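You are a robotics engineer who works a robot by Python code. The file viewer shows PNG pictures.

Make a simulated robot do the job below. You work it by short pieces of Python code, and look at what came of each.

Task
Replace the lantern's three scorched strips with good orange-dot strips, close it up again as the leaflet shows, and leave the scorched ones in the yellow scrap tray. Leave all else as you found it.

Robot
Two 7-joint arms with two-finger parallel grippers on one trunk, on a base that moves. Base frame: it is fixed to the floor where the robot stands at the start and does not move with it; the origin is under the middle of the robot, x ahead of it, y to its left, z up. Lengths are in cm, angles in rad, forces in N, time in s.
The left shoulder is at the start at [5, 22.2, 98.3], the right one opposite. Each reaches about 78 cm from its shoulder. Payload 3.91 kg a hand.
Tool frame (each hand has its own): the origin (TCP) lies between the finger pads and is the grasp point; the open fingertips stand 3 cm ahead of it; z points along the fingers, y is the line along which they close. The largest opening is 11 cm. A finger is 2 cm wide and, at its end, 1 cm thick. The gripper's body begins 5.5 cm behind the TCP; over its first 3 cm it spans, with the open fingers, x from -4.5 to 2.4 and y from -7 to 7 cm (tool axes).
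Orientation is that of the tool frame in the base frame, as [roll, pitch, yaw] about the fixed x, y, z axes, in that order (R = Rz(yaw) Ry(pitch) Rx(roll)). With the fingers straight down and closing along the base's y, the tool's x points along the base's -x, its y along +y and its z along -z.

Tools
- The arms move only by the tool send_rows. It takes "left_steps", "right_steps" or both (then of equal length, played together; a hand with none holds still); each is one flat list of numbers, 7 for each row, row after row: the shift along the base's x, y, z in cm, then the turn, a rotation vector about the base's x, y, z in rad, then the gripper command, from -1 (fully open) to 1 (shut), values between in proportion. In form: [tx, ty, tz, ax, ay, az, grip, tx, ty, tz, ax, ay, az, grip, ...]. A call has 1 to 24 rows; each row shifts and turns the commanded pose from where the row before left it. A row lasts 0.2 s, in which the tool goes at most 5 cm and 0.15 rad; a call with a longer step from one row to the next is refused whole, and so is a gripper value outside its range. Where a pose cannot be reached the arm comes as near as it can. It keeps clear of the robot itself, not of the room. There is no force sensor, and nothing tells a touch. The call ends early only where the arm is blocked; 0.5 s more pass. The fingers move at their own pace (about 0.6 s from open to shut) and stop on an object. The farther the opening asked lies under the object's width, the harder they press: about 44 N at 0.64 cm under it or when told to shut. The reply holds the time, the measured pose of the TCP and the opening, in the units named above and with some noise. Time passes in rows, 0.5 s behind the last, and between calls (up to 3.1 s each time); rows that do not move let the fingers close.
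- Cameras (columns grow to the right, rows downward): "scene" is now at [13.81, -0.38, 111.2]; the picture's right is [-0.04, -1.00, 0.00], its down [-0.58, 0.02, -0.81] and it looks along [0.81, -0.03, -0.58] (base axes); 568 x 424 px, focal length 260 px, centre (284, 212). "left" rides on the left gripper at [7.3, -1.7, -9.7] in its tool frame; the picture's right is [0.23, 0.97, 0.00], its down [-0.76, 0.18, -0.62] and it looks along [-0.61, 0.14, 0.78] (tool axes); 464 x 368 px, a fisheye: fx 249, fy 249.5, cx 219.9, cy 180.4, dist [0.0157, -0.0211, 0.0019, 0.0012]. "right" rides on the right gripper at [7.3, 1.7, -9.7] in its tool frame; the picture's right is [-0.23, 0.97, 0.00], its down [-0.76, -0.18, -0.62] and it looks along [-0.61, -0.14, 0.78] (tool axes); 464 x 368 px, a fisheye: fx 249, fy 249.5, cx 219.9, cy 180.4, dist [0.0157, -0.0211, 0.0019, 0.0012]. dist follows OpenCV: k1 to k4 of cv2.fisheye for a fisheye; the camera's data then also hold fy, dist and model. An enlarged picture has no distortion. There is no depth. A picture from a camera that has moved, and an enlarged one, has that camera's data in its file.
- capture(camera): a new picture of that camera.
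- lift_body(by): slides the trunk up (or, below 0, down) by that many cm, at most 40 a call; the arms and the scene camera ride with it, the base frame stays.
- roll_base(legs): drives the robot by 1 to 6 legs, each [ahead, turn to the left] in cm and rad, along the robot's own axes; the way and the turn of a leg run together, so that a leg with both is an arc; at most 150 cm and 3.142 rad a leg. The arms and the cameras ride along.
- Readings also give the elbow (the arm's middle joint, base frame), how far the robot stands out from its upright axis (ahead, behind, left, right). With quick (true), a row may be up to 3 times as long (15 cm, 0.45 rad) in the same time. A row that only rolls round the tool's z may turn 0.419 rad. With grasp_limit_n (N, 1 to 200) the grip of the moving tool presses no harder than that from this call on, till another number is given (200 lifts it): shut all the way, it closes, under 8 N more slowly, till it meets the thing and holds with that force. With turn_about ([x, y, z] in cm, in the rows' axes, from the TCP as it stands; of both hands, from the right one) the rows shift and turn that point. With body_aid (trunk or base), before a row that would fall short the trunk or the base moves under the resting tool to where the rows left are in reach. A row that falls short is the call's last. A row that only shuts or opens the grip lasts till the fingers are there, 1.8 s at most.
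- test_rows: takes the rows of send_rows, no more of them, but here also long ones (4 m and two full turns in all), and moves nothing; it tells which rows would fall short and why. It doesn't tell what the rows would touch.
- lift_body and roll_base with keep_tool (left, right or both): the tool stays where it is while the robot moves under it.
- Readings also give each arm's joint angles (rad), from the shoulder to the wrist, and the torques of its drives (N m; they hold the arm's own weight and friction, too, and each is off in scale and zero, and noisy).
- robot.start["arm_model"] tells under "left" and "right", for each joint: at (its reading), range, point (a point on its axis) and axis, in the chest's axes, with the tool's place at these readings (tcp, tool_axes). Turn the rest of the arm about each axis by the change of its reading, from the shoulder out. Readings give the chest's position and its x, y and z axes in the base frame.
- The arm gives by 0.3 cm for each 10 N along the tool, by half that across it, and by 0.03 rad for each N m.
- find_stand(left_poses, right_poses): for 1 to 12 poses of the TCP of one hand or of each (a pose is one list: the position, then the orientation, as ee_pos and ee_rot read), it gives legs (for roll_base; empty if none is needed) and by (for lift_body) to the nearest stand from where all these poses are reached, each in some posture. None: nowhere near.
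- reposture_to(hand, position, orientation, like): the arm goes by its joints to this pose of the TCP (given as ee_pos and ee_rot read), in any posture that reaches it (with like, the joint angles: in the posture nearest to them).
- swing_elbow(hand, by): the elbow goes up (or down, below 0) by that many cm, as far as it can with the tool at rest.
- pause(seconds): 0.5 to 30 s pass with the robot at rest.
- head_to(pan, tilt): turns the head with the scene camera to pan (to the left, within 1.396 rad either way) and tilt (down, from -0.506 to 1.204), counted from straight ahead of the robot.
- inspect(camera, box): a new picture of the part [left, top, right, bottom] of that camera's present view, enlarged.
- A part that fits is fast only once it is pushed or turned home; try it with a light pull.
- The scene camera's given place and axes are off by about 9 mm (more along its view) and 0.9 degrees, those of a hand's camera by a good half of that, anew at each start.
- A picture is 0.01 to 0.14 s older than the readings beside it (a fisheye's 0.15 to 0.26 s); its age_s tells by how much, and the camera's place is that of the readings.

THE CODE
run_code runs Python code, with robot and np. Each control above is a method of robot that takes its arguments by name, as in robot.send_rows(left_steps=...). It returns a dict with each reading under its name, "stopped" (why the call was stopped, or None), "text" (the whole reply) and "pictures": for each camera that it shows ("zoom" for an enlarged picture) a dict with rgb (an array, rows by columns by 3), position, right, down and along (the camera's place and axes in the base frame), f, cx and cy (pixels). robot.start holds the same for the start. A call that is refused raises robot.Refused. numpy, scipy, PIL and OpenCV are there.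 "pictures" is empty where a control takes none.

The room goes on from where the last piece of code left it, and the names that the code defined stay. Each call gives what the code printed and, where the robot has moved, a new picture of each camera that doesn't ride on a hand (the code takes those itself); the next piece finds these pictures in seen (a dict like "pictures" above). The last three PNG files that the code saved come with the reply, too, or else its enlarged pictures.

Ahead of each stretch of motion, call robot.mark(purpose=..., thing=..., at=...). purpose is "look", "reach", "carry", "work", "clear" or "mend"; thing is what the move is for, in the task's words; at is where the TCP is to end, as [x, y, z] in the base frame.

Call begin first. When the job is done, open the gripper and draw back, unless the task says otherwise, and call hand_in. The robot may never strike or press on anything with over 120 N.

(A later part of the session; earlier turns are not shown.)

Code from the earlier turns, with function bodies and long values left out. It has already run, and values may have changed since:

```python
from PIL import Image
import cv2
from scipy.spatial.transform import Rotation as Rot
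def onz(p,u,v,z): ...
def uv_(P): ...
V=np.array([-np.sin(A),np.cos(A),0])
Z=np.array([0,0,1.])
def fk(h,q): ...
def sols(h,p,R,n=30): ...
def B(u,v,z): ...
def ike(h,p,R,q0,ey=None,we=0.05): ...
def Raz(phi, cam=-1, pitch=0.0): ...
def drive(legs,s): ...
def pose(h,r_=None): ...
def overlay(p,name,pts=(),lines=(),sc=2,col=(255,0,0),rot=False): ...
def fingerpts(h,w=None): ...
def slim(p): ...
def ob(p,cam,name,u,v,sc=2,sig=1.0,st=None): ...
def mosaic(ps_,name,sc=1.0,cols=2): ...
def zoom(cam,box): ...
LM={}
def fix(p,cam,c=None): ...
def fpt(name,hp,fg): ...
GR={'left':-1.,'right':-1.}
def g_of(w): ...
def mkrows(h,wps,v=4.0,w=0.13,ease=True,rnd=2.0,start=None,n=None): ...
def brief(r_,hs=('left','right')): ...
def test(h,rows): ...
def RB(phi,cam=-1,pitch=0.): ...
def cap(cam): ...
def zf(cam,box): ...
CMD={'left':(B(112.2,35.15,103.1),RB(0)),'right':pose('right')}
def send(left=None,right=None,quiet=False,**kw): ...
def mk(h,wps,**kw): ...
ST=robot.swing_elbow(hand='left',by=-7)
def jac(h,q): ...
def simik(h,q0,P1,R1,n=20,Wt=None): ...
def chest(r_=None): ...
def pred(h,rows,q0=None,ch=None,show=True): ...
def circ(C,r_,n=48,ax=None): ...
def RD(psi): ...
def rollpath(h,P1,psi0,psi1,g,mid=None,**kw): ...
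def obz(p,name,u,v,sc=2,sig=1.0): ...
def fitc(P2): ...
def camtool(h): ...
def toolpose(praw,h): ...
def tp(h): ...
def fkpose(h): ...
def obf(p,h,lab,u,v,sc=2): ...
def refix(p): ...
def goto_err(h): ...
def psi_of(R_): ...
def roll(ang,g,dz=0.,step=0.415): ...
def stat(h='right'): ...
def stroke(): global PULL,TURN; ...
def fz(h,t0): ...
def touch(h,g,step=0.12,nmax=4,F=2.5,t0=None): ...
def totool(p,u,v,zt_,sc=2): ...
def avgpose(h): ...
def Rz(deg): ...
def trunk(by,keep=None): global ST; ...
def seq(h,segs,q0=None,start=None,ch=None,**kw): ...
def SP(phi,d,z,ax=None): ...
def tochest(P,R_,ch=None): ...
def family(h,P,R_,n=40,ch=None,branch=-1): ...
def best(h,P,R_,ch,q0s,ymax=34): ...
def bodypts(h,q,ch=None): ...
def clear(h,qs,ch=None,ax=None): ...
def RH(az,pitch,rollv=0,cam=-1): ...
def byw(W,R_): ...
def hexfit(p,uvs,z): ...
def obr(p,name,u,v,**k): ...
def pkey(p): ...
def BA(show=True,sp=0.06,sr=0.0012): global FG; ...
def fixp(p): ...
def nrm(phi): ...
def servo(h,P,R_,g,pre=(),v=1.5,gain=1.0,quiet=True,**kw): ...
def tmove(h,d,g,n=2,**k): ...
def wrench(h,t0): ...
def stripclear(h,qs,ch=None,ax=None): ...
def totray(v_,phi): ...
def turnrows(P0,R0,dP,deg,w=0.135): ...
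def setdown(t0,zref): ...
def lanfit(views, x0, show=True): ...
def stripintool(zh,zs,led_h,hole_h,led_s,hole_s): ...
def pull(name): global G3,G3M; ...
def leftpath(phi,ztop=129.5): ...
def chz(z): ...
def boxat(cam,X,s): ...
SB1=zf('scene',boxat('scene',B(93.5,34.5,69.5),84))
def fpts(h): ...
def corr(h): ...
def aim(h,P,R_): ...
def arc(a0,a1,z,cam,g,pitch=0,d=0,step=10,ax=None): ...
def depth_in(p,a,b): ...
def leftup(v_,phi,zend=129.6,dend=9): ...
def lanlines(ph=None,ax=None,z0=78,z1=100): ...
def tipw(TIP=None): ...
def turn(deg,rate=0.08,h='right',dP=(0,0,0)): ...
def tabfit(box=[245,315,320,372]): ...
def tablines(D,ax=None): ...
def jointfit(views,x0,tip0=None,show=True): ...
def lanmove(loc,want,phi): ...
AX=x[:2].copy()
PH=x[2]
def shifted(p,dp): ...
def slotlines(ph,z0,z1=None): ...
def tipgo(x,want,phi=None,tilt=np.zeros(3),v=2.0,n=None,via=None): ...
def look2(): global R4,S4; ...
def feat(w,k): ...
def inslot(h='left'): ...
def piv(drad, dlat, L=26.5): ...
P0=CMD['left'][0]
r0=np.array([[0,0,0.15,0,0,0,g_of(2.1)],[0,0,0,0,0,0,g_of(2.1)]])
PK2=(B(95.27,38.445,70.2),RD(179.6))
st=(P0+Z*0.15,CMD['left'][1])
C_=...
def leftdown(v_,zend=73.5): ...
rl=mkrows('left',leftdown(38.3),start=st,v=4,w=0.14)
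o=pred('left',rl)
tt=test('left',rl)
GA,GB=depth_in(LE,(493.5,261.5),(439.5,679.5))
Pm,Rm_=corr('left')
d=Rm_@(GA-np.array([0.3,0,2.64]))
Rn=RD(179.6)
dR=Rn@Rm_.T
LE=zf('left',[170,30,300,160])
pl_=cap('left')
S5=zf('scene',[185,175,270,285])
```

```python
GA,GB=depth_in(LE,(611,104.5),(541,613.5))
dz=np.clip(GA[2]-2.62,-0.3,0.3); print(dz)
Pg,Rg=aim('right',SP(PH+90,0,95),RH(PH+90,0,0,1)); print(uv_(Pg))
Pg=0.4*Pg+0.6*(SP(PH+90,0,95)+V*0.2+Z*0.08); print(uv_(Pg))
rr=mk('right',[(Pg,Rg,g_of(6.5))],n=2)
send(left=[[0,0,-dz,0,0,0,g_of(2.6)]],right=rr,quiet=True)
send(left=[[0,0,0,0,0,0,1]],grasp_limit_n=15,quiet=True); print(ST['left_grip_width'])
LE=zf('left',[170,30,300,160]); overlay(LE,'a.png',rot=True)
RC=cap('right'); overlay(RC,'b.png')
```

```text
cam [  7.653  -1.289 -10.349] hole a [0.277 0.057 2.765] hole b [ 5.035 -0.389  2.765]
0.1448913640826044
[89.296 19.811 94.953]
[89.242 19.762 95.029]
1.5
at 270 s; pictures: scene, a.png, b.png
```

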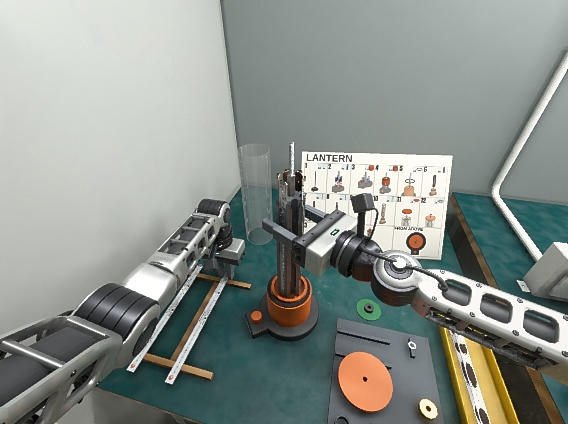

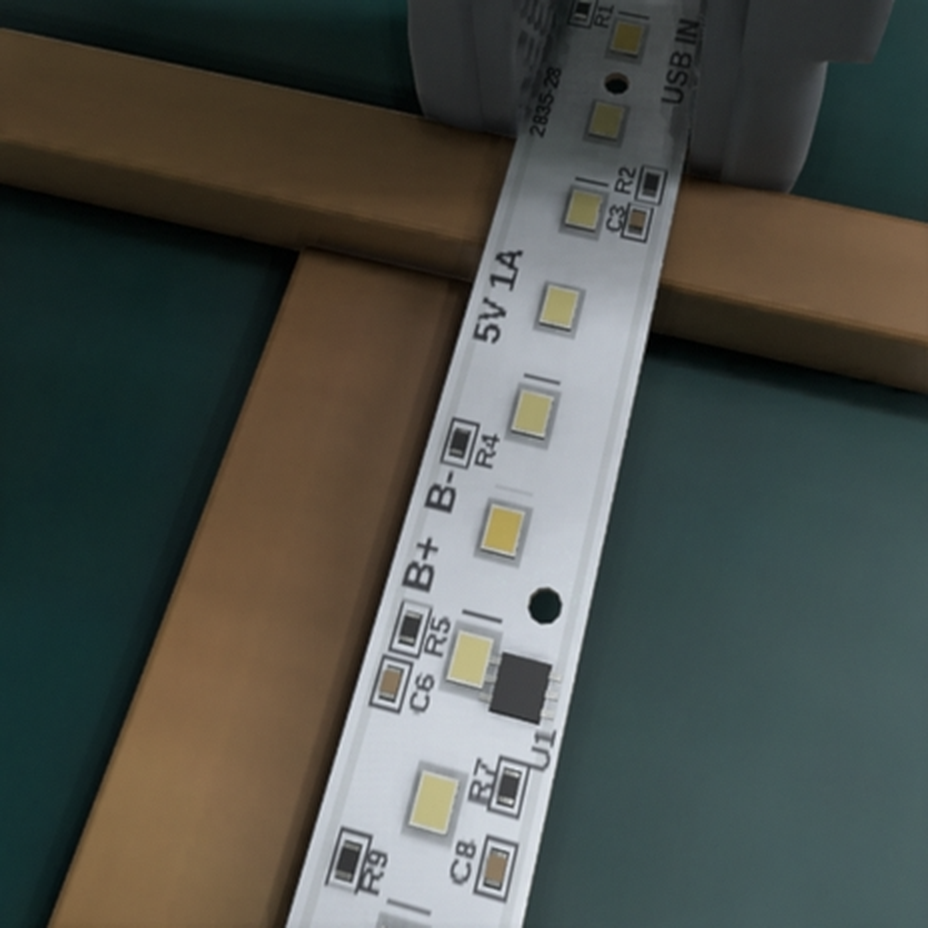

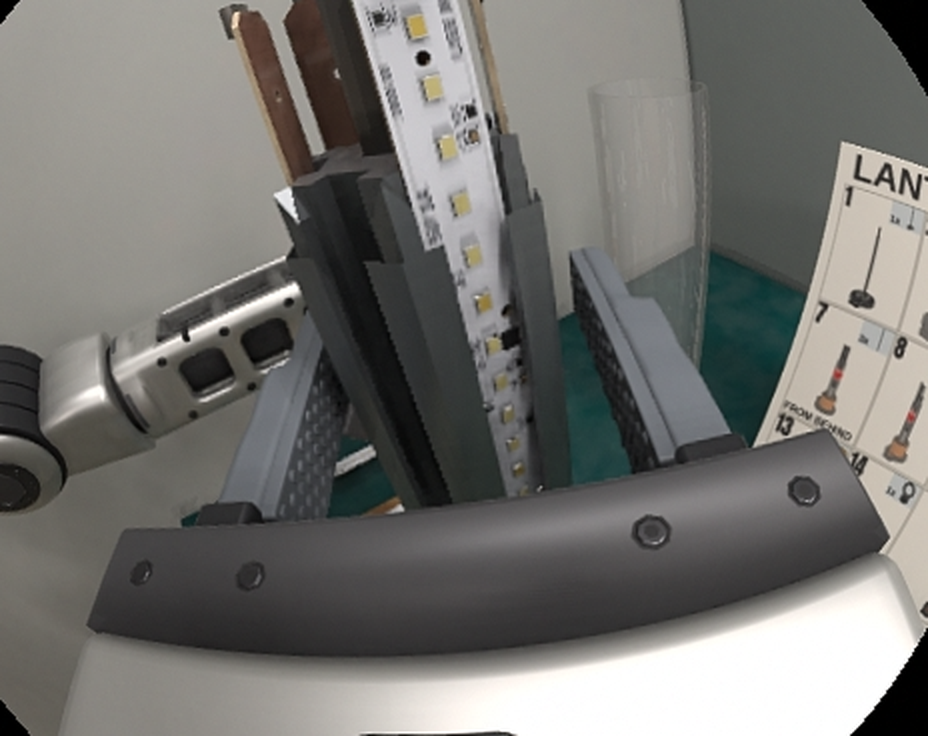

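```python
GA,GB=depth_in(LE,(616.5,83),(544.5,606))
TIPT=np.array([GA[0]+26.5,0,GA[2]])
print('bar end',uv_(onz(refix(SB1),742/2,591/2,66.0)),uv_(onz(refix(SB1),762/2,550/2,66.0)))
robot.mark(purpose='reach',thing='lantern core',at=list(CMD['right'][0]))
send(right=[[0,0,0,0,0,0,1]],grasp_limit_n=200,quiet=True); print('w',ST['right_grip_width']); t0r=np.array(ST['right_joint torques'])
rl=mk('left',leftup(38.4,-33,dend=8.5),v=3.4,w=0.11); o=pred('left',rl); print(clear('left',o['qs']),stripclear('left',o['qs']),o['qs'][:,5].min())
sw=np.array(turn(-3,rate=0.06)[:2]+turn(-8,rate=0.07,dP=Z*0.3)+turn(-60,rate=0.075)); print(len(sw),np.degrees(sw[:,5].sum()))
n0=max(0,len(rl)-len(sw)+2); rr=np.vstack([np.tile([0,0,0,0,0,0,1.],(n0,1)),sw]); o2=pred('right',rr)
print('wrist-elbow gap',[round(float(np.linalg.norm(o2['wr'][i]-o['el'][min(i,len(rl)-1)])),0) for i in range(len(rr))])
```

```text
cam [  7.653  -1.289 -10.349] hole a [0.322 0.002 2.243] hole b [ 5.081 -0.439  2.243]
bar end [93.197 31.111 66.   ] [94.209 31.057 66.   ]
w 4.7
left rows 22: q end [ 1.15  0.22  0.02  2.26  0.79 -1.71  0.25] margin 0.25 (j4) maxdq 0.20 elbow v 38.0..41.5 z>=89.2 end [ 71.8  38.1 101.3] wrist v<=39.2 err 0.00
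lantern 4.3 lowest 66.8 wall 7.1 strip: lantern 2.8 own arm 13.3 lowest 68.5 -1.7145915612695626
20 -71.0
right rows 24: q end [ 0.95 -0.17 -1.5   1.42 -0.64 -1.71 -1.63] margin 0.24 (j2) maxdq 0.12 elbow v -23.4..-6.1 z>=94.4 end [68.2 -6.1 94.5] wrist v<=22.7 err 0.00
wrist-elbow gap [38.0, 39.0, 40.0, 41.0, 41.0, 42.0, 41.0, 41.0, 40.0, 39.0, 38.0, 36.0, 35.0, 33.0, 31.0, 29.0, 28.0, 26.0, 24.0, 22.0, 20.0, 19.0, 17.0, 17.0]
at 271 s; pictures: scene
```

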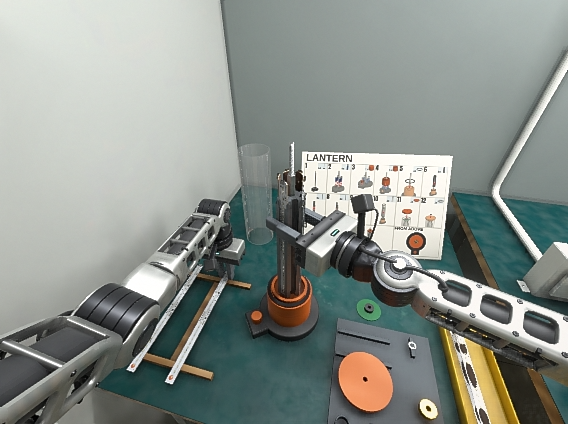

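```python
def holes(p,guess,r=16):
    """refine dark or bright round holes near the guessed (rotated, 2x) picture places"""
    im=np.array(Image.fromarray(np.asarray(p['rgb']).astype(np.uint8)).resize((928,928),Image.LANCZOS).rotate(180)).astype(float).mean(2); out=[]
    for (u,v) in guess:
        u,v=int(u),int(v); w=im[v-r-8:v+r+9,u-r-8:u+r+9]; bg=np.median(w); m=(w<bg*0.62).astype(np.uint8)
        n_,lab,stt,cen=cv2.connectedComponentsWithStats(m); k=1+np.argmin(np.linalg.norm(cen[1:]-(r+8),axis=1)); x0,y0,ww,hh,_=stt[k]
        out.append((u-r-8+x0+ww/2,v-r-8+y0+hh/2))
    return out
LE=zf('left',[170,30,300,160]); overlay(LE,'a.png',rot=True); hs=holes(LE,[(616,83),(544,606)]); print(hs); depth_in(LE,*hs); stat('left'); print(chest()[0], LE.get('age_s'))
```

```text
[(np.float64(616.5), np.float64(83.5)), (np.float64(545.0), np.float64(605.5))]
cam [  7.653  -1.289 -10.349] hole a [0.313 0.003 2.268] hole b [ 5.071 -0.44   2.268]
[95.228 38.436 69.745] cmd [95.061 38.318 69.718] psi 179.7 179.6 tq [11.68, 1.15, 2.42, 3.55, -0.04, -0.79, 0.15] w 1.5 q7 -0.017
[ 37.2   16.16 111.25] 0.207
at 271 s; pictures: a.png
```

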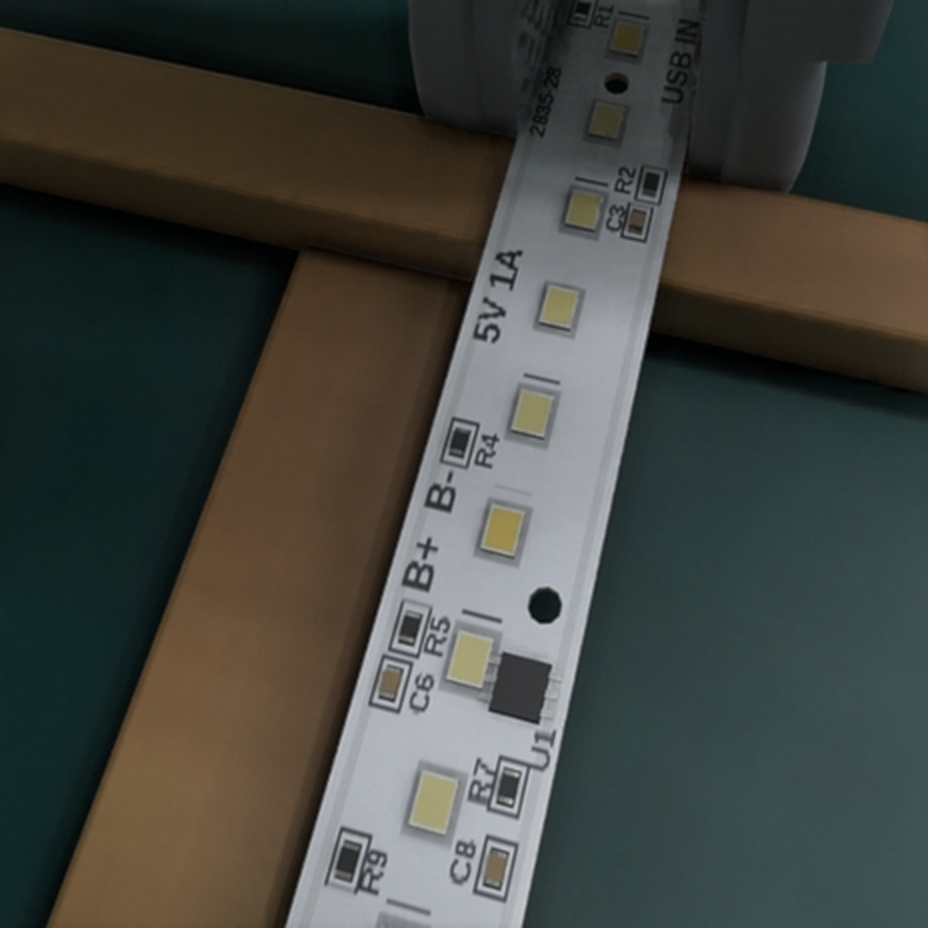

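```python
robot.mark(purpose='mend',thing='second good orange-dot strip',at=list(CMD['left'][0]+Z*0.35))
send(left=[[0,0,0,0,0,0,g_of(2.2)]],quiet=True)
send(left=[[0,0,0.35,0,0,0,g_of(2.2)]],quiet=True)
send(left=[[0,0,0,0,0,0,1]],grasp_limit_n=15,quiet=True); print(ST['left_grip_width'])
LE=zf('left',[170,30,300,160]); overlay(LE,'a.png',rot=True); hs=holes(LE,[(616,97),(547,612)]); print(hs); GA,GB=depth_in(LE,*hs); stat('left')
```

```text
1.54
[(np.float64(616.0), np.float64(91.0)), (np.float64(545.0), np.float64(610.0))]
cam [  7.653  -1.289 -10.349] hole a [0.316 0.005 2.41 ] hole b [ 5.074 -0.438  2.41 ]
[95.118 38.358 69.81 ] cmd [95.061 38.318 70.068] psi 179.6 179.6 tq [12.66, 1.36, 2.57, 4.24, 0.02, -0.97, 0.16] w 1.54 q7 -0.014
at 273 s; pictures: scene, a.png
```

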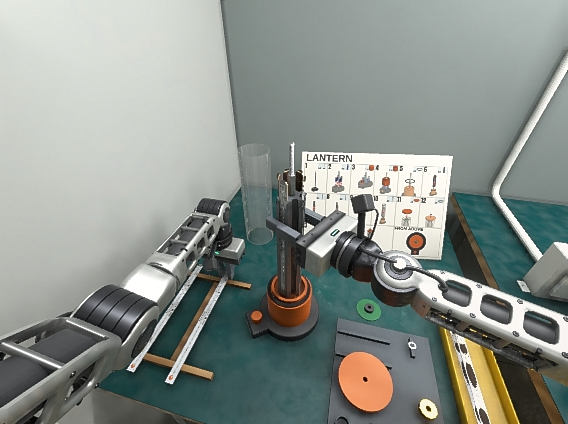

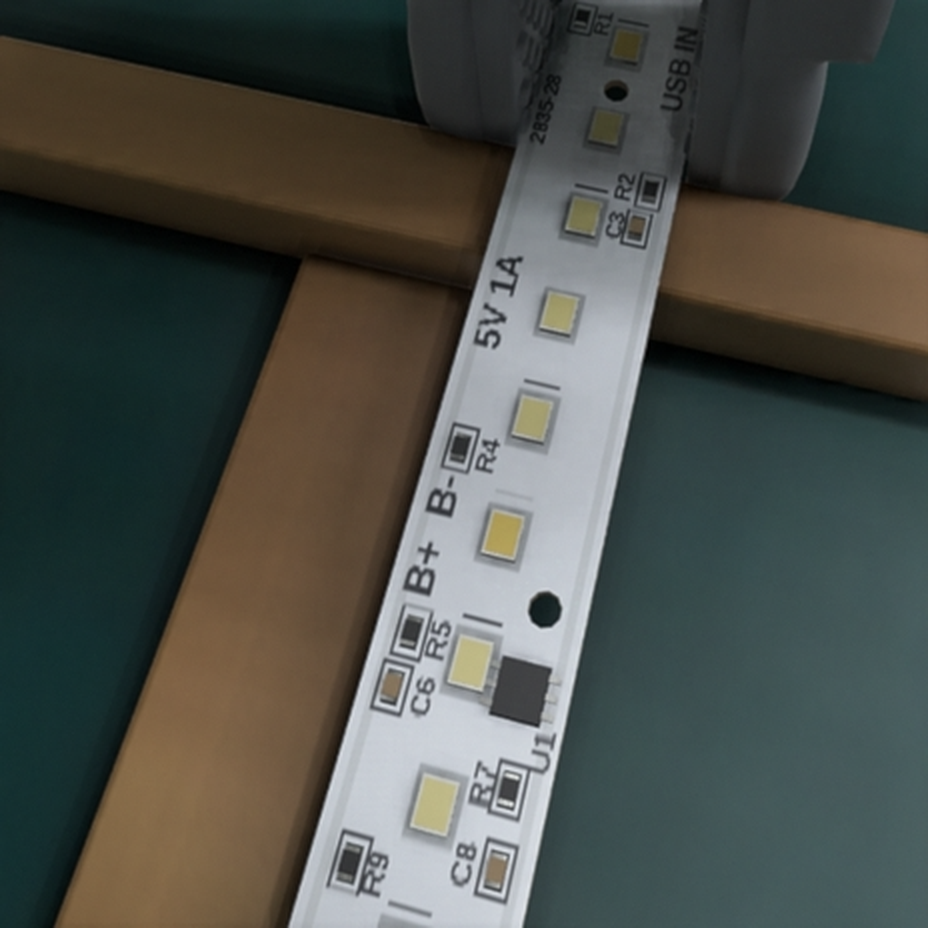

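```python
TIPT=np.array([GA[0]+26.5,0,GA[2]])
rl=mk('left',leftup(38.4,-33,dend=8.5),v=3.4,w=0.11)
n0=max(0,len(rl)-len(sw)+2); rr=np.vstack([np.tile([0,0,0,0,0,0,1.],(n0,1)),sw])
robot.mark(purpose='carry',thing='second good strip to the lantern; turn the lantern',at=list(SP(-33,8.5,129.6)))
send(left=rl,right=rr)
print(np.array(ST['right_joint torques'])-t0r)
S2=zf('scene',[245,135,340,206]); overlay(S2,'a.png',[SP(-33+60*k,2.16,104.15) for k in range(6)]+[B(*AX,109.47)]+tipw())
RC=cap('right'); overlay(RC,'b.png')
```

```text
t 278.7 stopped None
 left uvz [ 82.277  24.506 129.5  ] z-axis [ 0.841 -0.54   0.003] x-axis [ 0.004 -0.    -1.   ] w 1.54 q [ 1.16  0.22  0.02  2.26  0.79 -1.73  0.25] tq [11.17 -0.47  2.26 -0.6  -0.32  0.88  0.22] elbow [ 72.1  37.9 101.2]
 right uvz [89.453 19.592 94.89 ] z-axis [ 0.989 -0.151 -0.003] x-axis [ 0.003 -0.001  1.   ] w 4.70 q [ 0.97 -0.16 -1.52  1.43 -0.62 -1.7  -1.62] tq [11.03 -5.8  10.16  5.83 -2.76 -0.57 -0.15] elbow [68.4 -6.5 94.6]
  meas-cmd left [ 0.198  0.347 -0.1  ] [-0.146 -3.794  4.959]
  meas-cmd right [ 0.21  -0.17  -0.439] [-5.022  5.255  7.302]
[ 2.67 -5.36  0.67  2.94 -2.79  0.01 -0.07]
at 279 s; pictures: scene, a.png, b.png
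```

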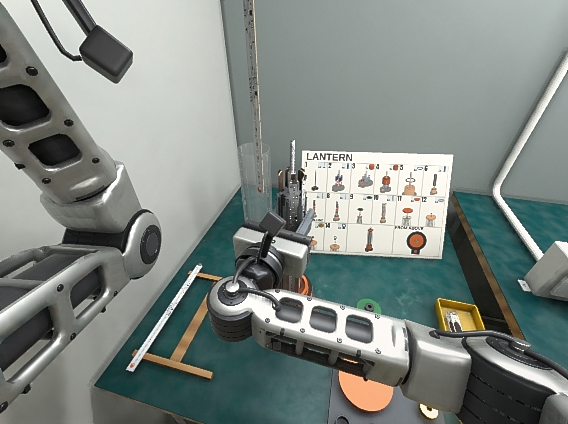

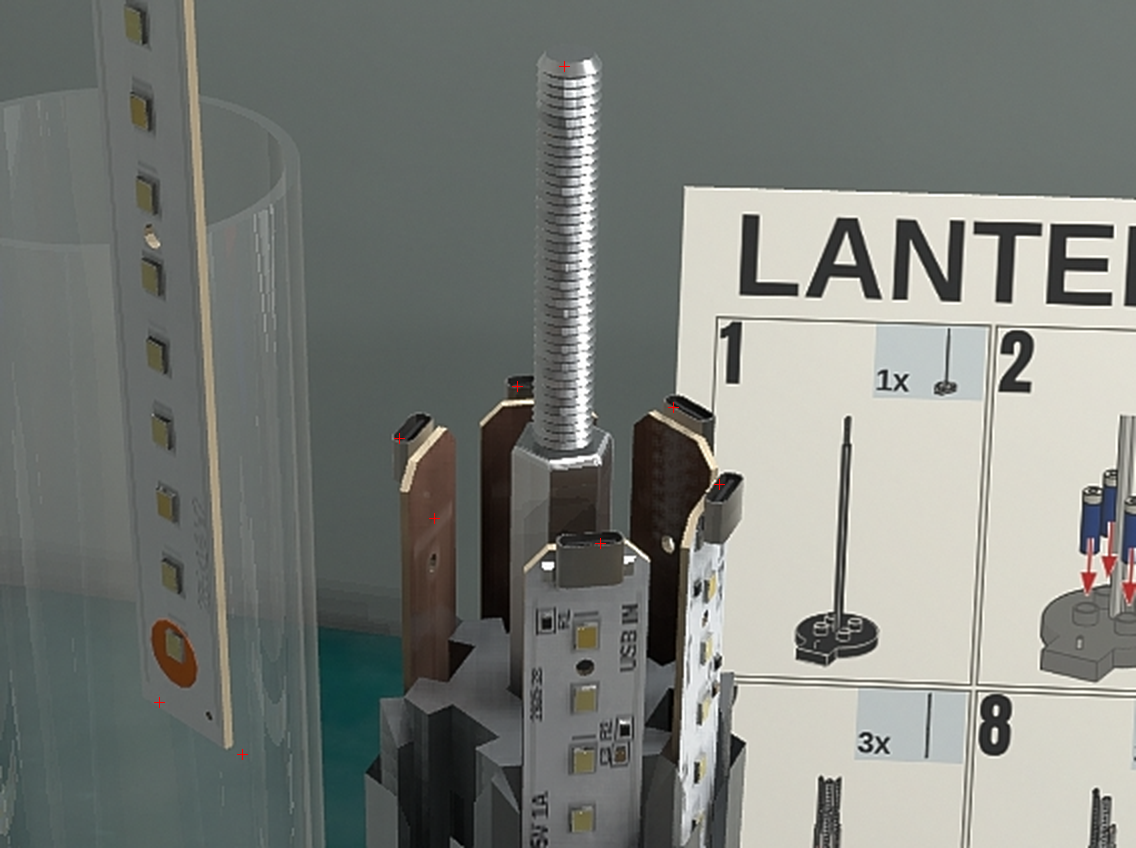

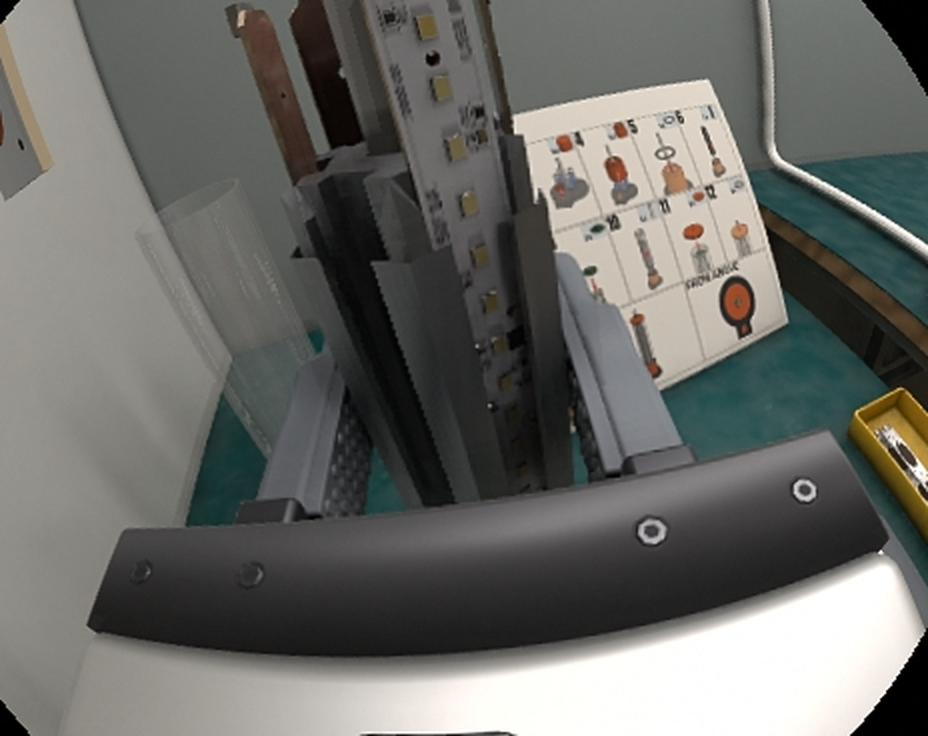

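```python
robot.mark(purpose='clear',thing='lantern core',at=list(SP(51.5,1,96)))
r1=[[*(-Z*0.2),0,0,0.004,1],[*(-Z*0.12),0,0,0.003,1],[0,0,0,0,0,0,g_of(5.0)],[0,0,0,0,0,0,g_of(6.5)],[0,0,0,0,0,0,g_of(7.8)]]
AX=np.array([89.35,19.5]); PH=-38.5
P1_=CMD['right'][0]-Z*0.32; R1_=Rot.from_rotvec([0,0,0.007]).as_matrix()@CMD['right'][1]
GR['right']=g_of(7.8)
rr=np.vstack([r1,mkrows('right',arc(-9,51.5,96,1,g_of(7.8),d=1.0),start=(P1_,R1_),w=0.13)])
send(right=rr)
```

```text
t 283.1 stopped None
 right uvz [88.758 18.621 95.93 ] z-axis [ 0.624  0.781 -0.002] x-axis [-0.004  0.007  1.   ] w 7.74 q [ 1.14  0.44 -1.57  1.81 -0.59 -0.49 -1.39] tq [ 7.65 -0.91  9.44  2.59 -0.34 -0.04  0.01] elbow [ 69.5 -23.9  99.4]
  meas-cmd right [ 0.03  -0.097 -0.07 ] [-6.515 -4.282 -2.437]
at 283 s; pictures: scene
```

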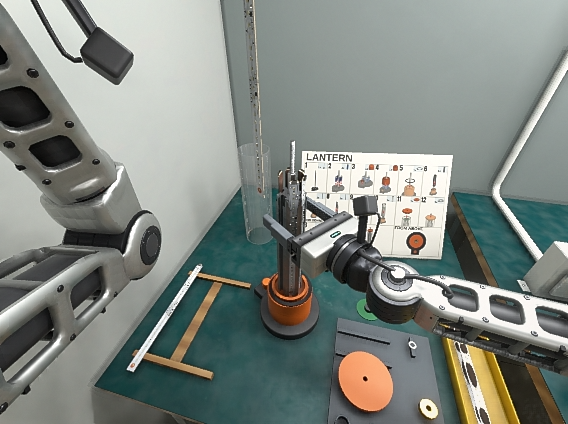

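```python
S2=zf('scene',[245,135,340,206]); overlay(S2,'a.png',[SP(PH+60*k,2.16,104.15) for k in range(6)]+[B(*AX,109.47)]+tipw())
R2=zf('right',[50,0,280,230]); overlay(R2,'b.png',[SP(PH+60*k,2.16,104.15) for k in range(6)]+tipw())
```

```text
at 283 s; pictures: a.png, b.png
```

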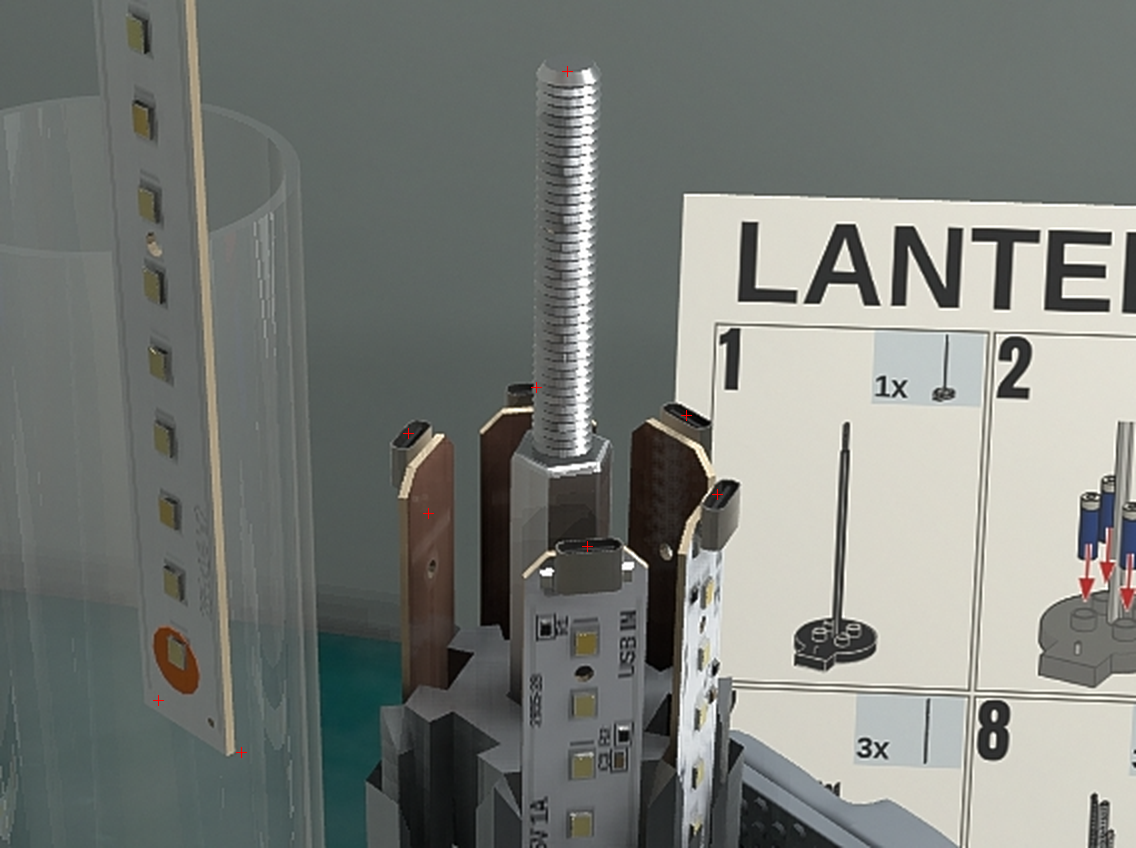

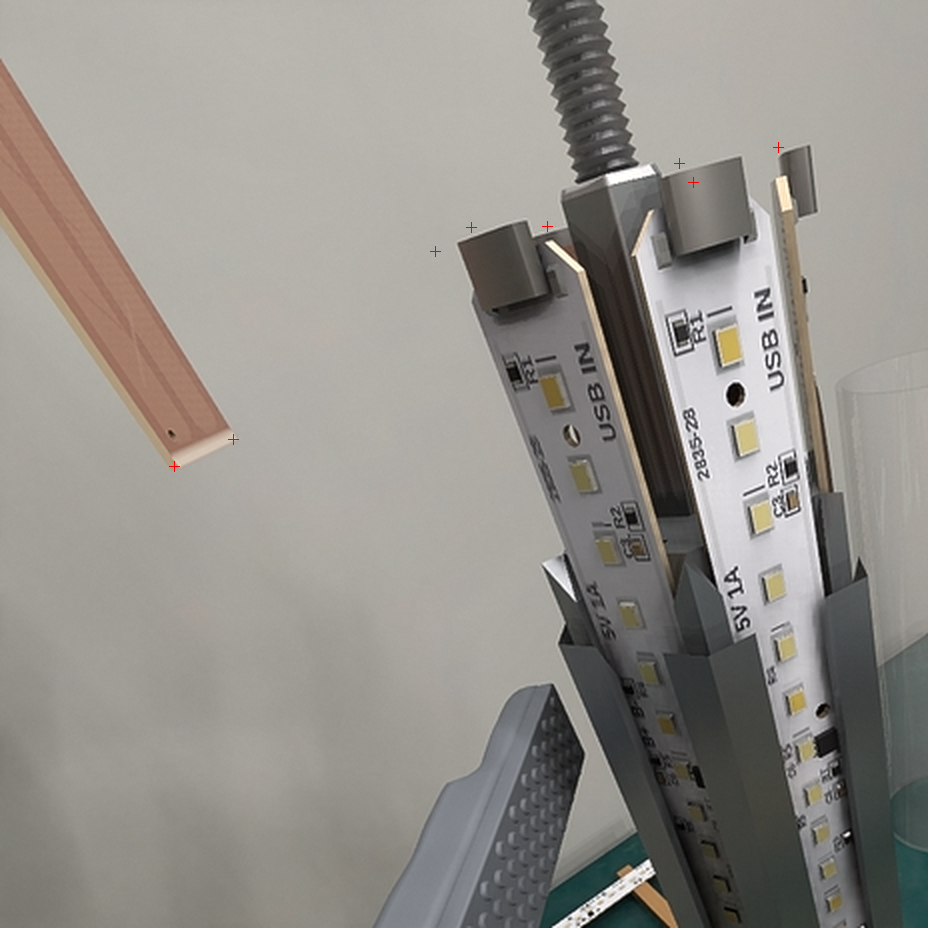

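```python
x,loc=jointfit([(S2,{('u',-1):(412,434),('u',1):(589,546),('u',3):(686,415),('u',2):(722,493),'rod':(569,68),('hb',3):(666,551),('h',1):(584,673),('hb',-1):(432,569)},{1:(226,755),-1:(146,701)}),
                (R2,{('h',2):(735,394),('h',1):(571,435),('hB',2):(823,711)},{1:(175,467),-1:(231,436)})],[*AX,PH])
AX=x[:2].copy(); PH=x[2]
rl,Tt=tipgo(x,(2.2,0,101.15)); print(Tt); o=pred('left',rl)
if np.abs(loc[2]-102.8)<0.5:
    robot.mark(purpose='carry',thing='second good strip into its slot',at=list(SP(PH,4.5,102.3)))
    send(left=rl)
```

```text
axis [89.383 19.45 ] phi -38.37 dz 0.00 tip (radial,lateral,z) [  6.323   0.502 102.845] tip-model [-0.112  0.103  0.048] cam shifts [array([ 0.022, -0.026, -0.007]), array([-0.105,  0.085,  0.032])] max 2.0
[26.755 -0.012  2.271]
left rows 4: q end [ 1.08  0.17  0.    2.15  0.82 -1.58  0.12] margin 0.27 (j4) maxdq 0.05 elbow v 36.5..37.6 z>=99.0 end [71.3 36.5 99. ] wrist v<=34.6 err 0.00
t 284.9 stopped None
 left uvz [ 85.948  22.283 127.83 ] z-axis [ 0.786 -0.618 -0.003] x-axis [-0.005 -0.001 -1.   ] w 1.54 q [ 1.09  0.18  0.    2.14  0.82 -1.58  0.13] tq [11.31  0.44  2.68  0.   -0.07  0.89  0.13] elbow [71.2 36.3 99.1]
  meas-cmd left [ 0.093  0.158 -0.084] [-2.979  1.06   7.221]
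at 285 s; pictures: scene
```

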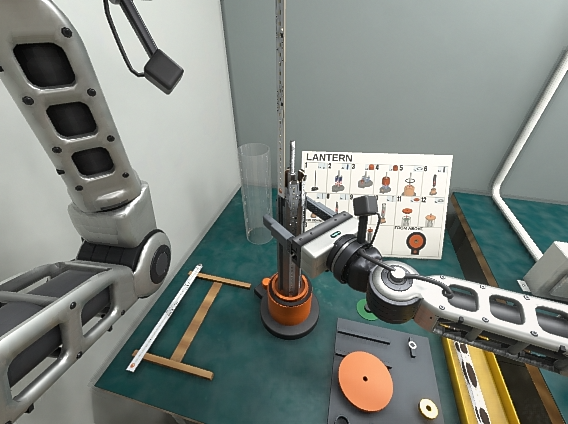

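```python
S4=zf('scene',[262,160,326,208]); overlay(S4,'a.png',tipw(),slotlines(PH,100.65))
R4=zf('right',[140,25,270,155]); overlay(R4,'b.png',tipw(),slotlines(PH,100.65))
```

```text
at 285 s; pictures: a.png, b.png
```

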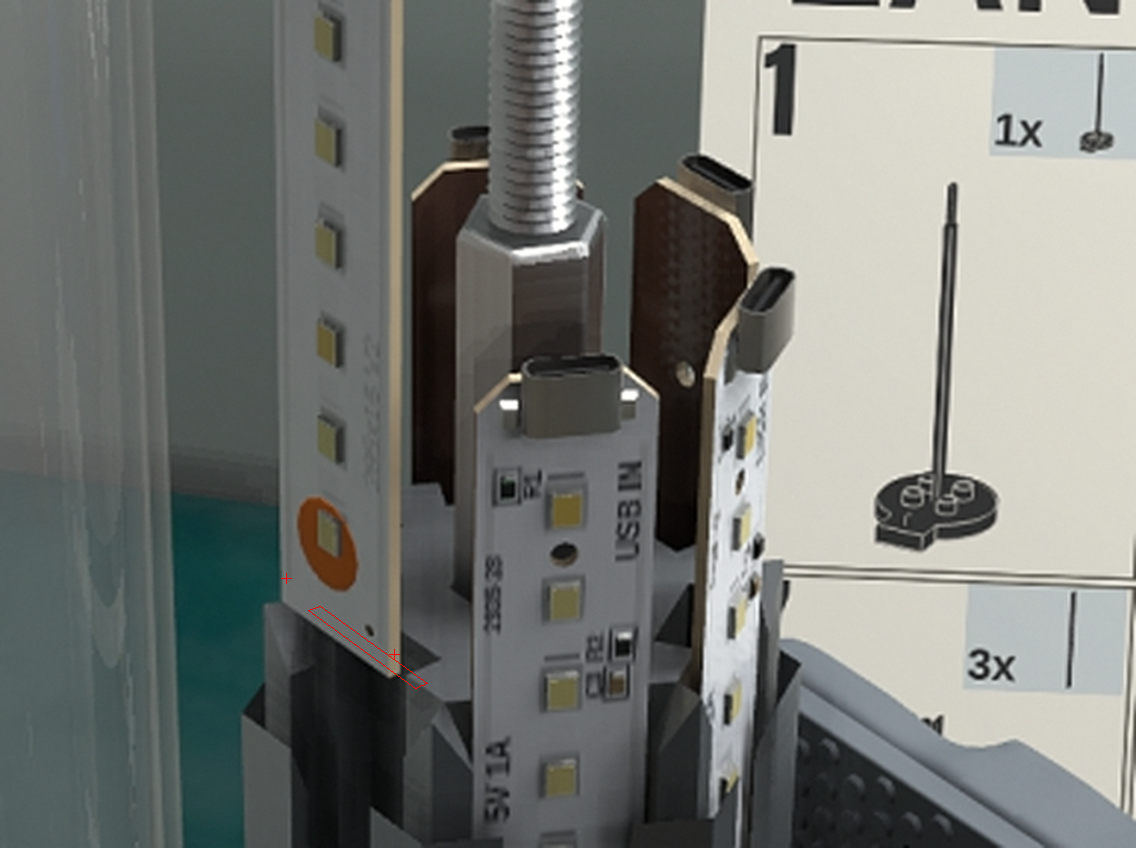

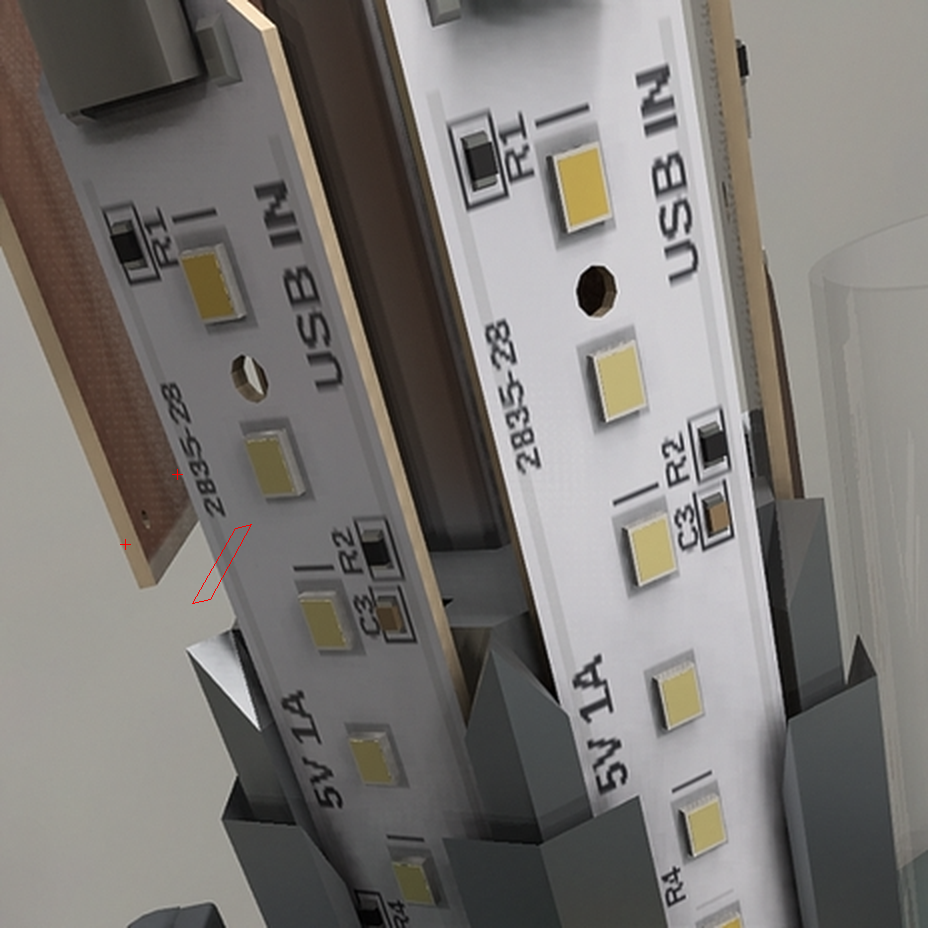

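```python
x,loc=jointfit([(S4,{('u',3):(716,174),('u',2):(767,290),('u',1):(572,366),('hb',3):(685,374),('h',1):(564,553),('v',0):(445,700)},{1:(389,677),-1:(282,599)}),
                (R4,{('h',2):(596,291),('h',1):(250,378),('v',1):(490,632)},{1:(139,587)})],[*AX,PH])
t0=np.array(ST['left_joint torques']); inslot()
if abs(loc[1])<0.3 and abs(loc[0]-2.1)<0.35:
    robot.mark(purpose='work',thing='slide the second good strip into its slot',at=list(SP(PH,4.5,102.3)))
    d=lanmove(loc,(2.08,0,99.6),PH); dh=d*[1,1,0]
    send(left=mk('left',[(CMD['left'][0]+dh-Z*0.2,None,1),(CMD['left'][0]+d,None,1)],n=4))
    robot.pause(0.5)
    S4=zf('scene',[262,172,326,220]); overlay(S4,'a.png')
    R4=zf('right',[140,50,260,170]); overlay(R4,'b.png')
```

```text
axis [89.36 19.44] phi -37.93 dz -0.00 tip (radial,lateral,z) [  2.319   0.105 100.987] tip-model [-0.133 -0.04  -0.148] cam shifts [array([ 0.004, -0.051,  0.001]), array([-0.011,  0.254,  0.049])] max 1.4
TCP radial 4.57 lateral -0.07 z 127.93 | x-axis rad 0.0027 lat 0.0039 | yaw 0.2 F [0. 0. 0.]
t 286.0 stopped None
 left uvz [ 86.28   22.151 126.27 ] z-axis [ 0.786 -0.619 -0.003] x-axis [-0.005 -0.001 -1.   ] w 1.54 q [ 1.03  0.18  0.    2.17  0.82 -1.55  0.11] tq [11.3   0.13  2.43  0.79 -0.19  0.85  0.18] elbow [70.6 36.8 97.7]
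  meas-cmd left [ 0.172  0.093 -0.257] [-3.441  0.953  6.222]
Traceback (most recent call last):
  File "code151", line 8, in <module>
    robot.pause(0.5)
    ~~~~~~~~~~~^^^^^
TypeError: Robot.__getattr__.<locals>.call() takes 0 positional arguments but 1 was given
at 286 s; pictures: scene
```

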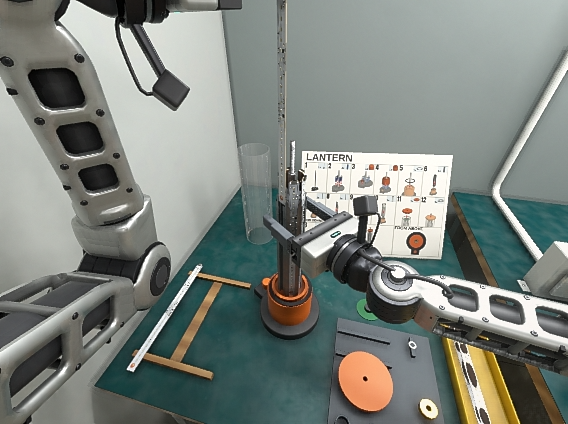

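```python
S4=zf('scene',[262,172,326,220]); overlay(S4,'a.png')
R4=zf('right',[140,50,260,170]); overlay(R4,'b.png'); inslot()
```

```text
TCP radial 4.16 lateral -0.32 z 126.37 | x-axis rad 0.0024 lat 0.0059 | yaw 0.2 F [-0.2  0.3  1.7]
at 286 s; pictures: a.png, b.png
```

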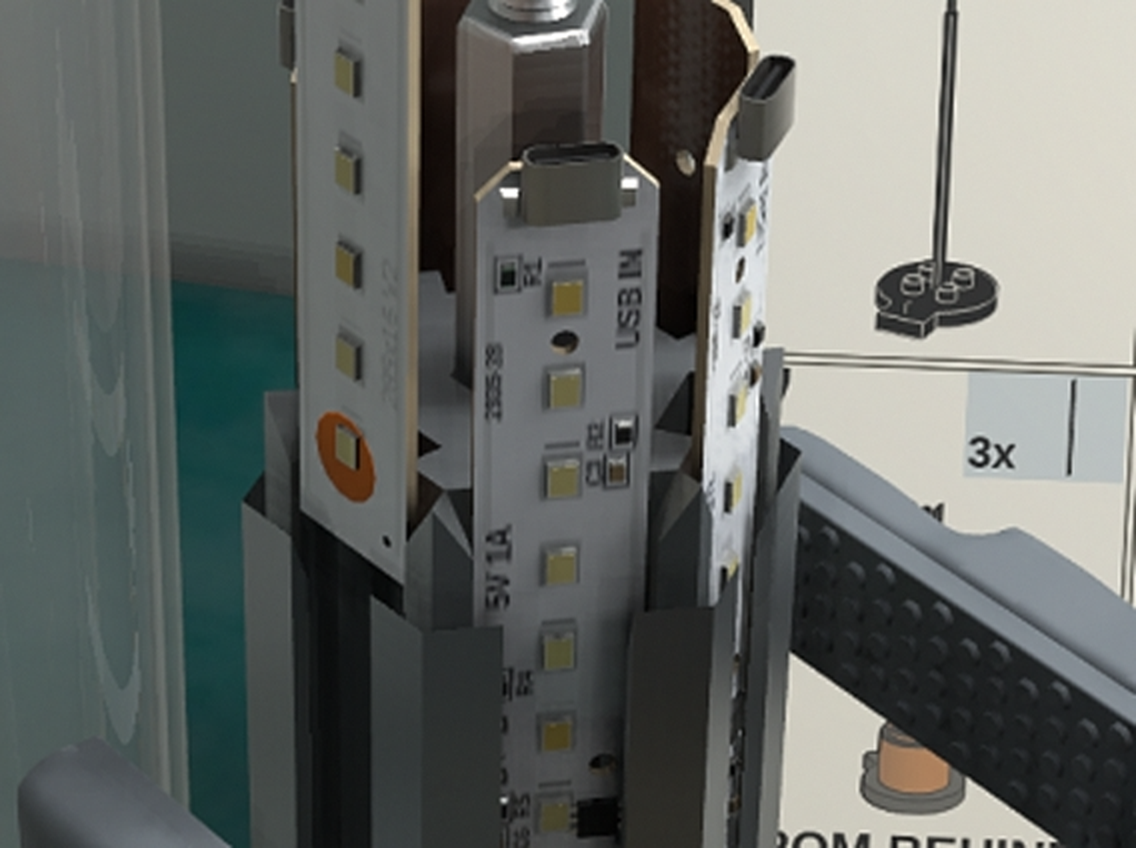

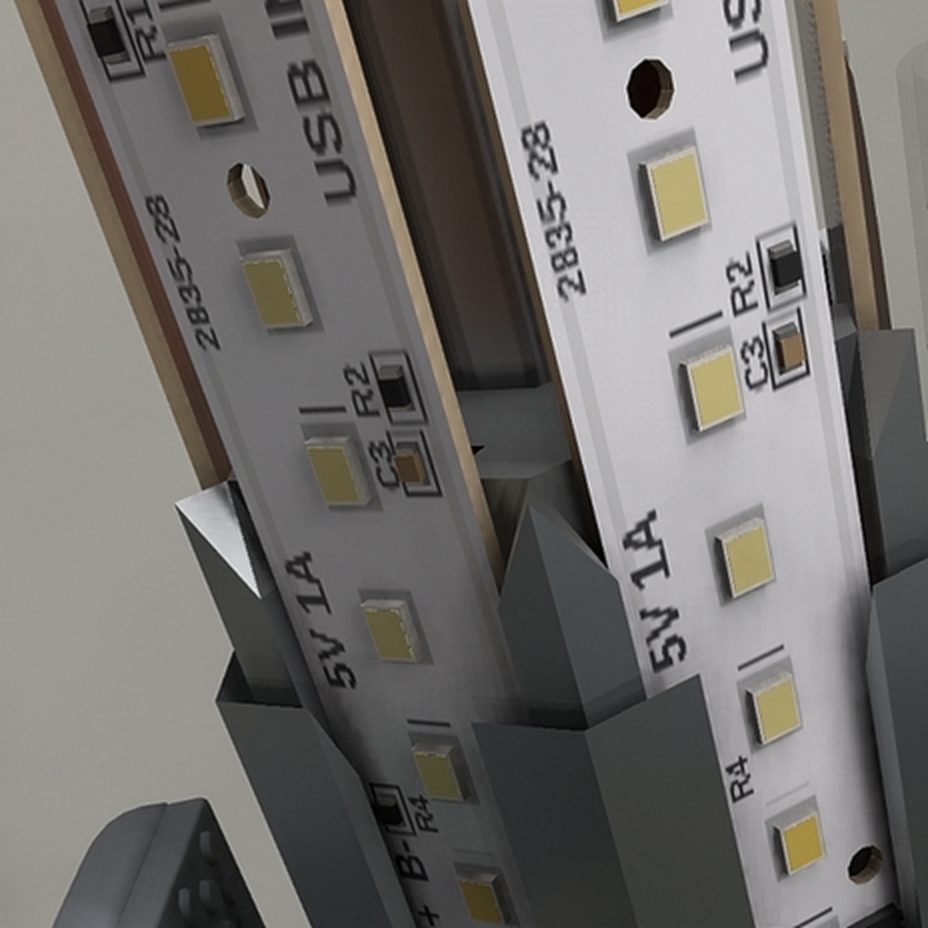

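```python
d,dR=piv(0.07,0.12)
send(left=mk('left',[(CMD['left'][0]+d-Z*4,dR@CMD['left'][1],1)],n=5))
inslot()
S4=zf('scene',[255,150,335,240]); overlay(S4,'a.png')
LF=zf('left',[170,30,300,160]); overlay(LF,'c.png',rot=True)
```

```text
t 287.4 stopped None
 left uvz [ 85.955  22.21  122.38 ] z-axis [ 0.785 -0.619  0.002] x-axis [ 0.003  0.001 -1.   ] w 1.54 q [ 0.87  0.17  0.02  2.24  0.8  -1.48  0.05] tq [11.02  0.06  2.39  0.97 -0.04  0.84  0.17] elbow [68.1 36.5 93.6]
  meas-cmd left [-0.023  0.202 -0.147] [-3.476 -1.517  5.201]
TCP radial 4.31 lateral -0.13 z 122.48 | x-axis rad -0.0014 lat -0.0018 | yaw 0.2 F [-0.4  0.9  2.3]
at 287 s; pictures: scene, a.png, c.png
```

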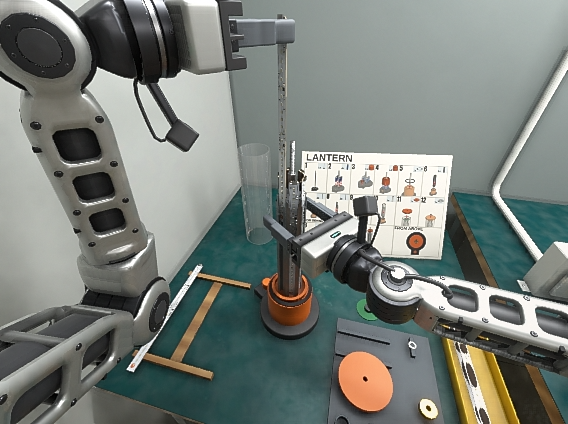

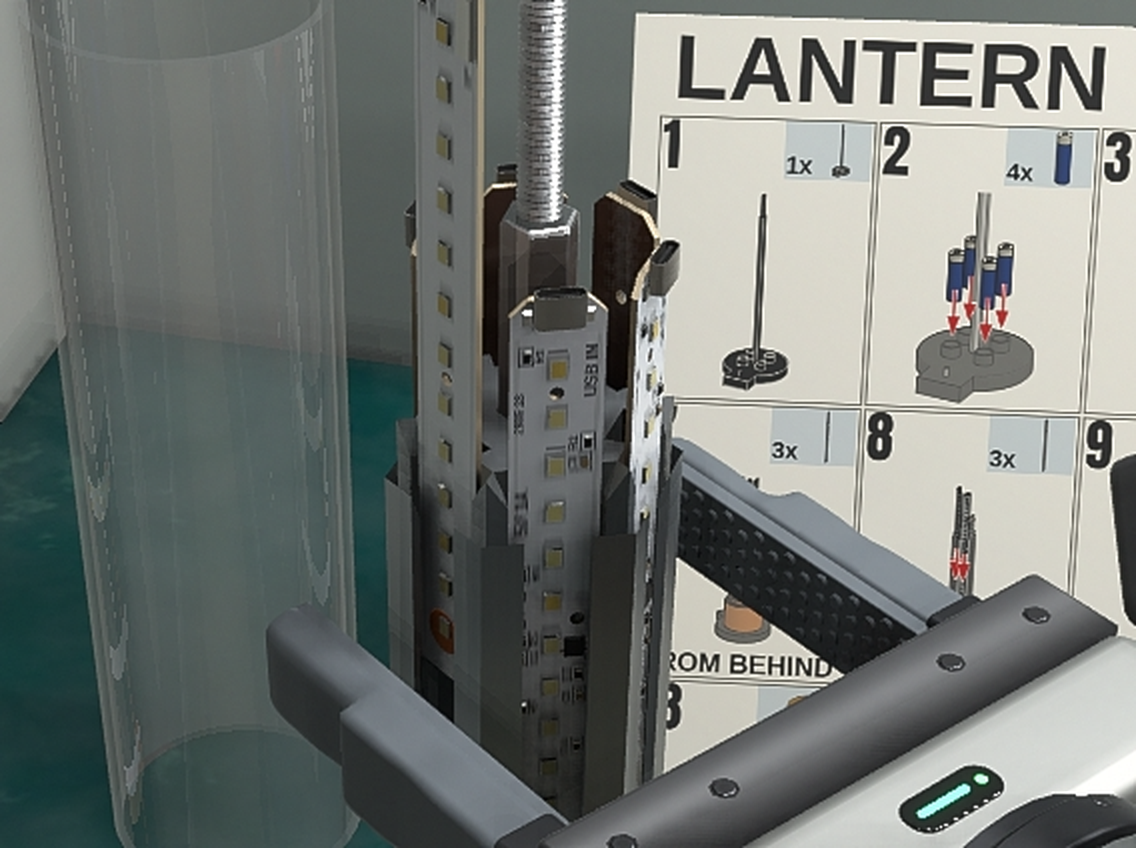

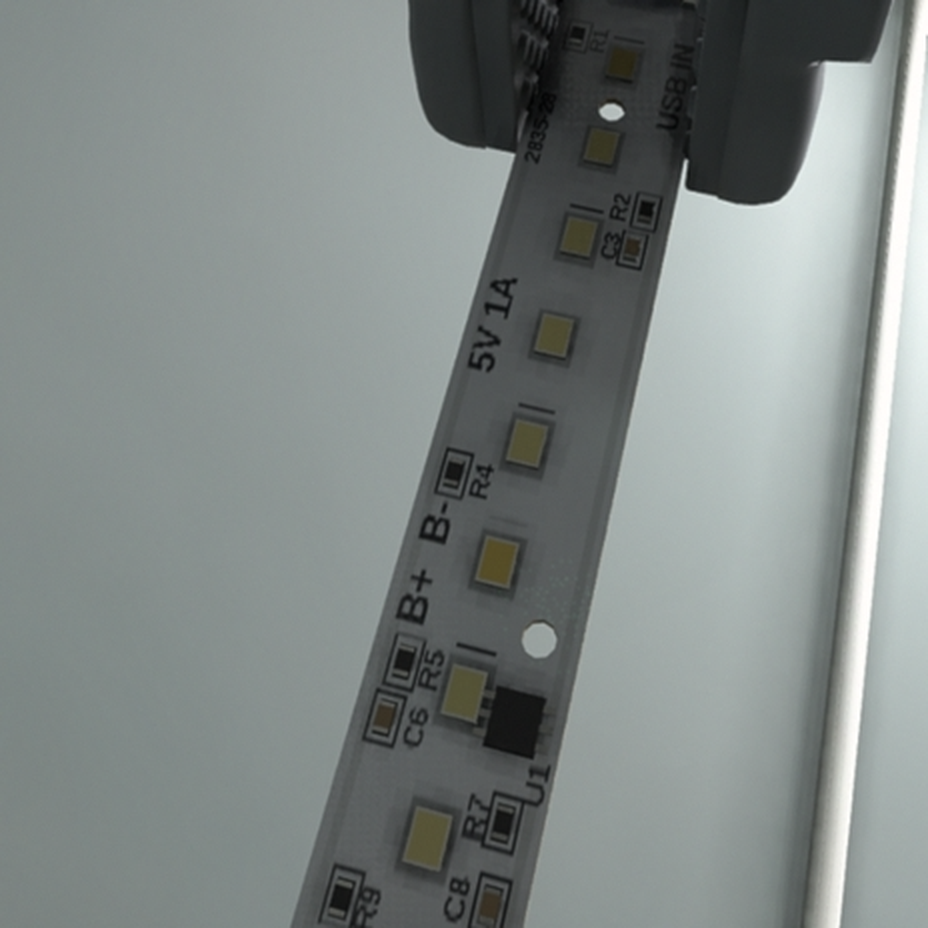

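```python
GA,GB=depth_in(LF,(611,111.5),(539,639)); print(ST['left_grip_width'],GR)
```

```text
cam [  7.653  -1.289 -10.349] hole a [0.518 0.01  2.474] hole b [ 5.276 -0.438  2.474]
1.54 {'left': 1.0, 'right': -0.4181818181818182}
at 287 s; pictures: none, as the robot has not moved
```

```python
print(test('left',[[0,0,-2,0,0,0,1]]*10))
send(left=mk('left',[(CMD['left'][0]+nrm(PH)*0.08+nrm(PH+90)*0.06-Z*5,None,1),(CMD['left'][0]+nrm(PH)*0.1+nrm(PH+90)*0.06-Z*17,None,1)],v=2.0))
t0=np.array(ST['left_joint torques']); inslot()
```

```text
every row is in reach
t 289.7 stopped None
 left uvz [ 85.803  22.269 105.35 ] z-axis [ 0.786 -0.619  0.003] x-axis [ 0.005  0.001 -1.   ] w 1.54 q [ 0.22  0.13  0.04  2.31  0.87 -1.06 -0.36] tq [7.35 0.42 2.07 3.81 0.49 0.8  0.14] elbow [53.  35.2 83. ]
  meas-cmd left [-0.06   0.246 -0.177] [-3.413 -3.536  6.197]
TCP radial 4.42 lateral -0.01 z 105.35 | x-axis rad -0.0035 lat -0.0034 | yaw 0.2 F [0. 0. 0.]
at 290 s; pictures: scene
```

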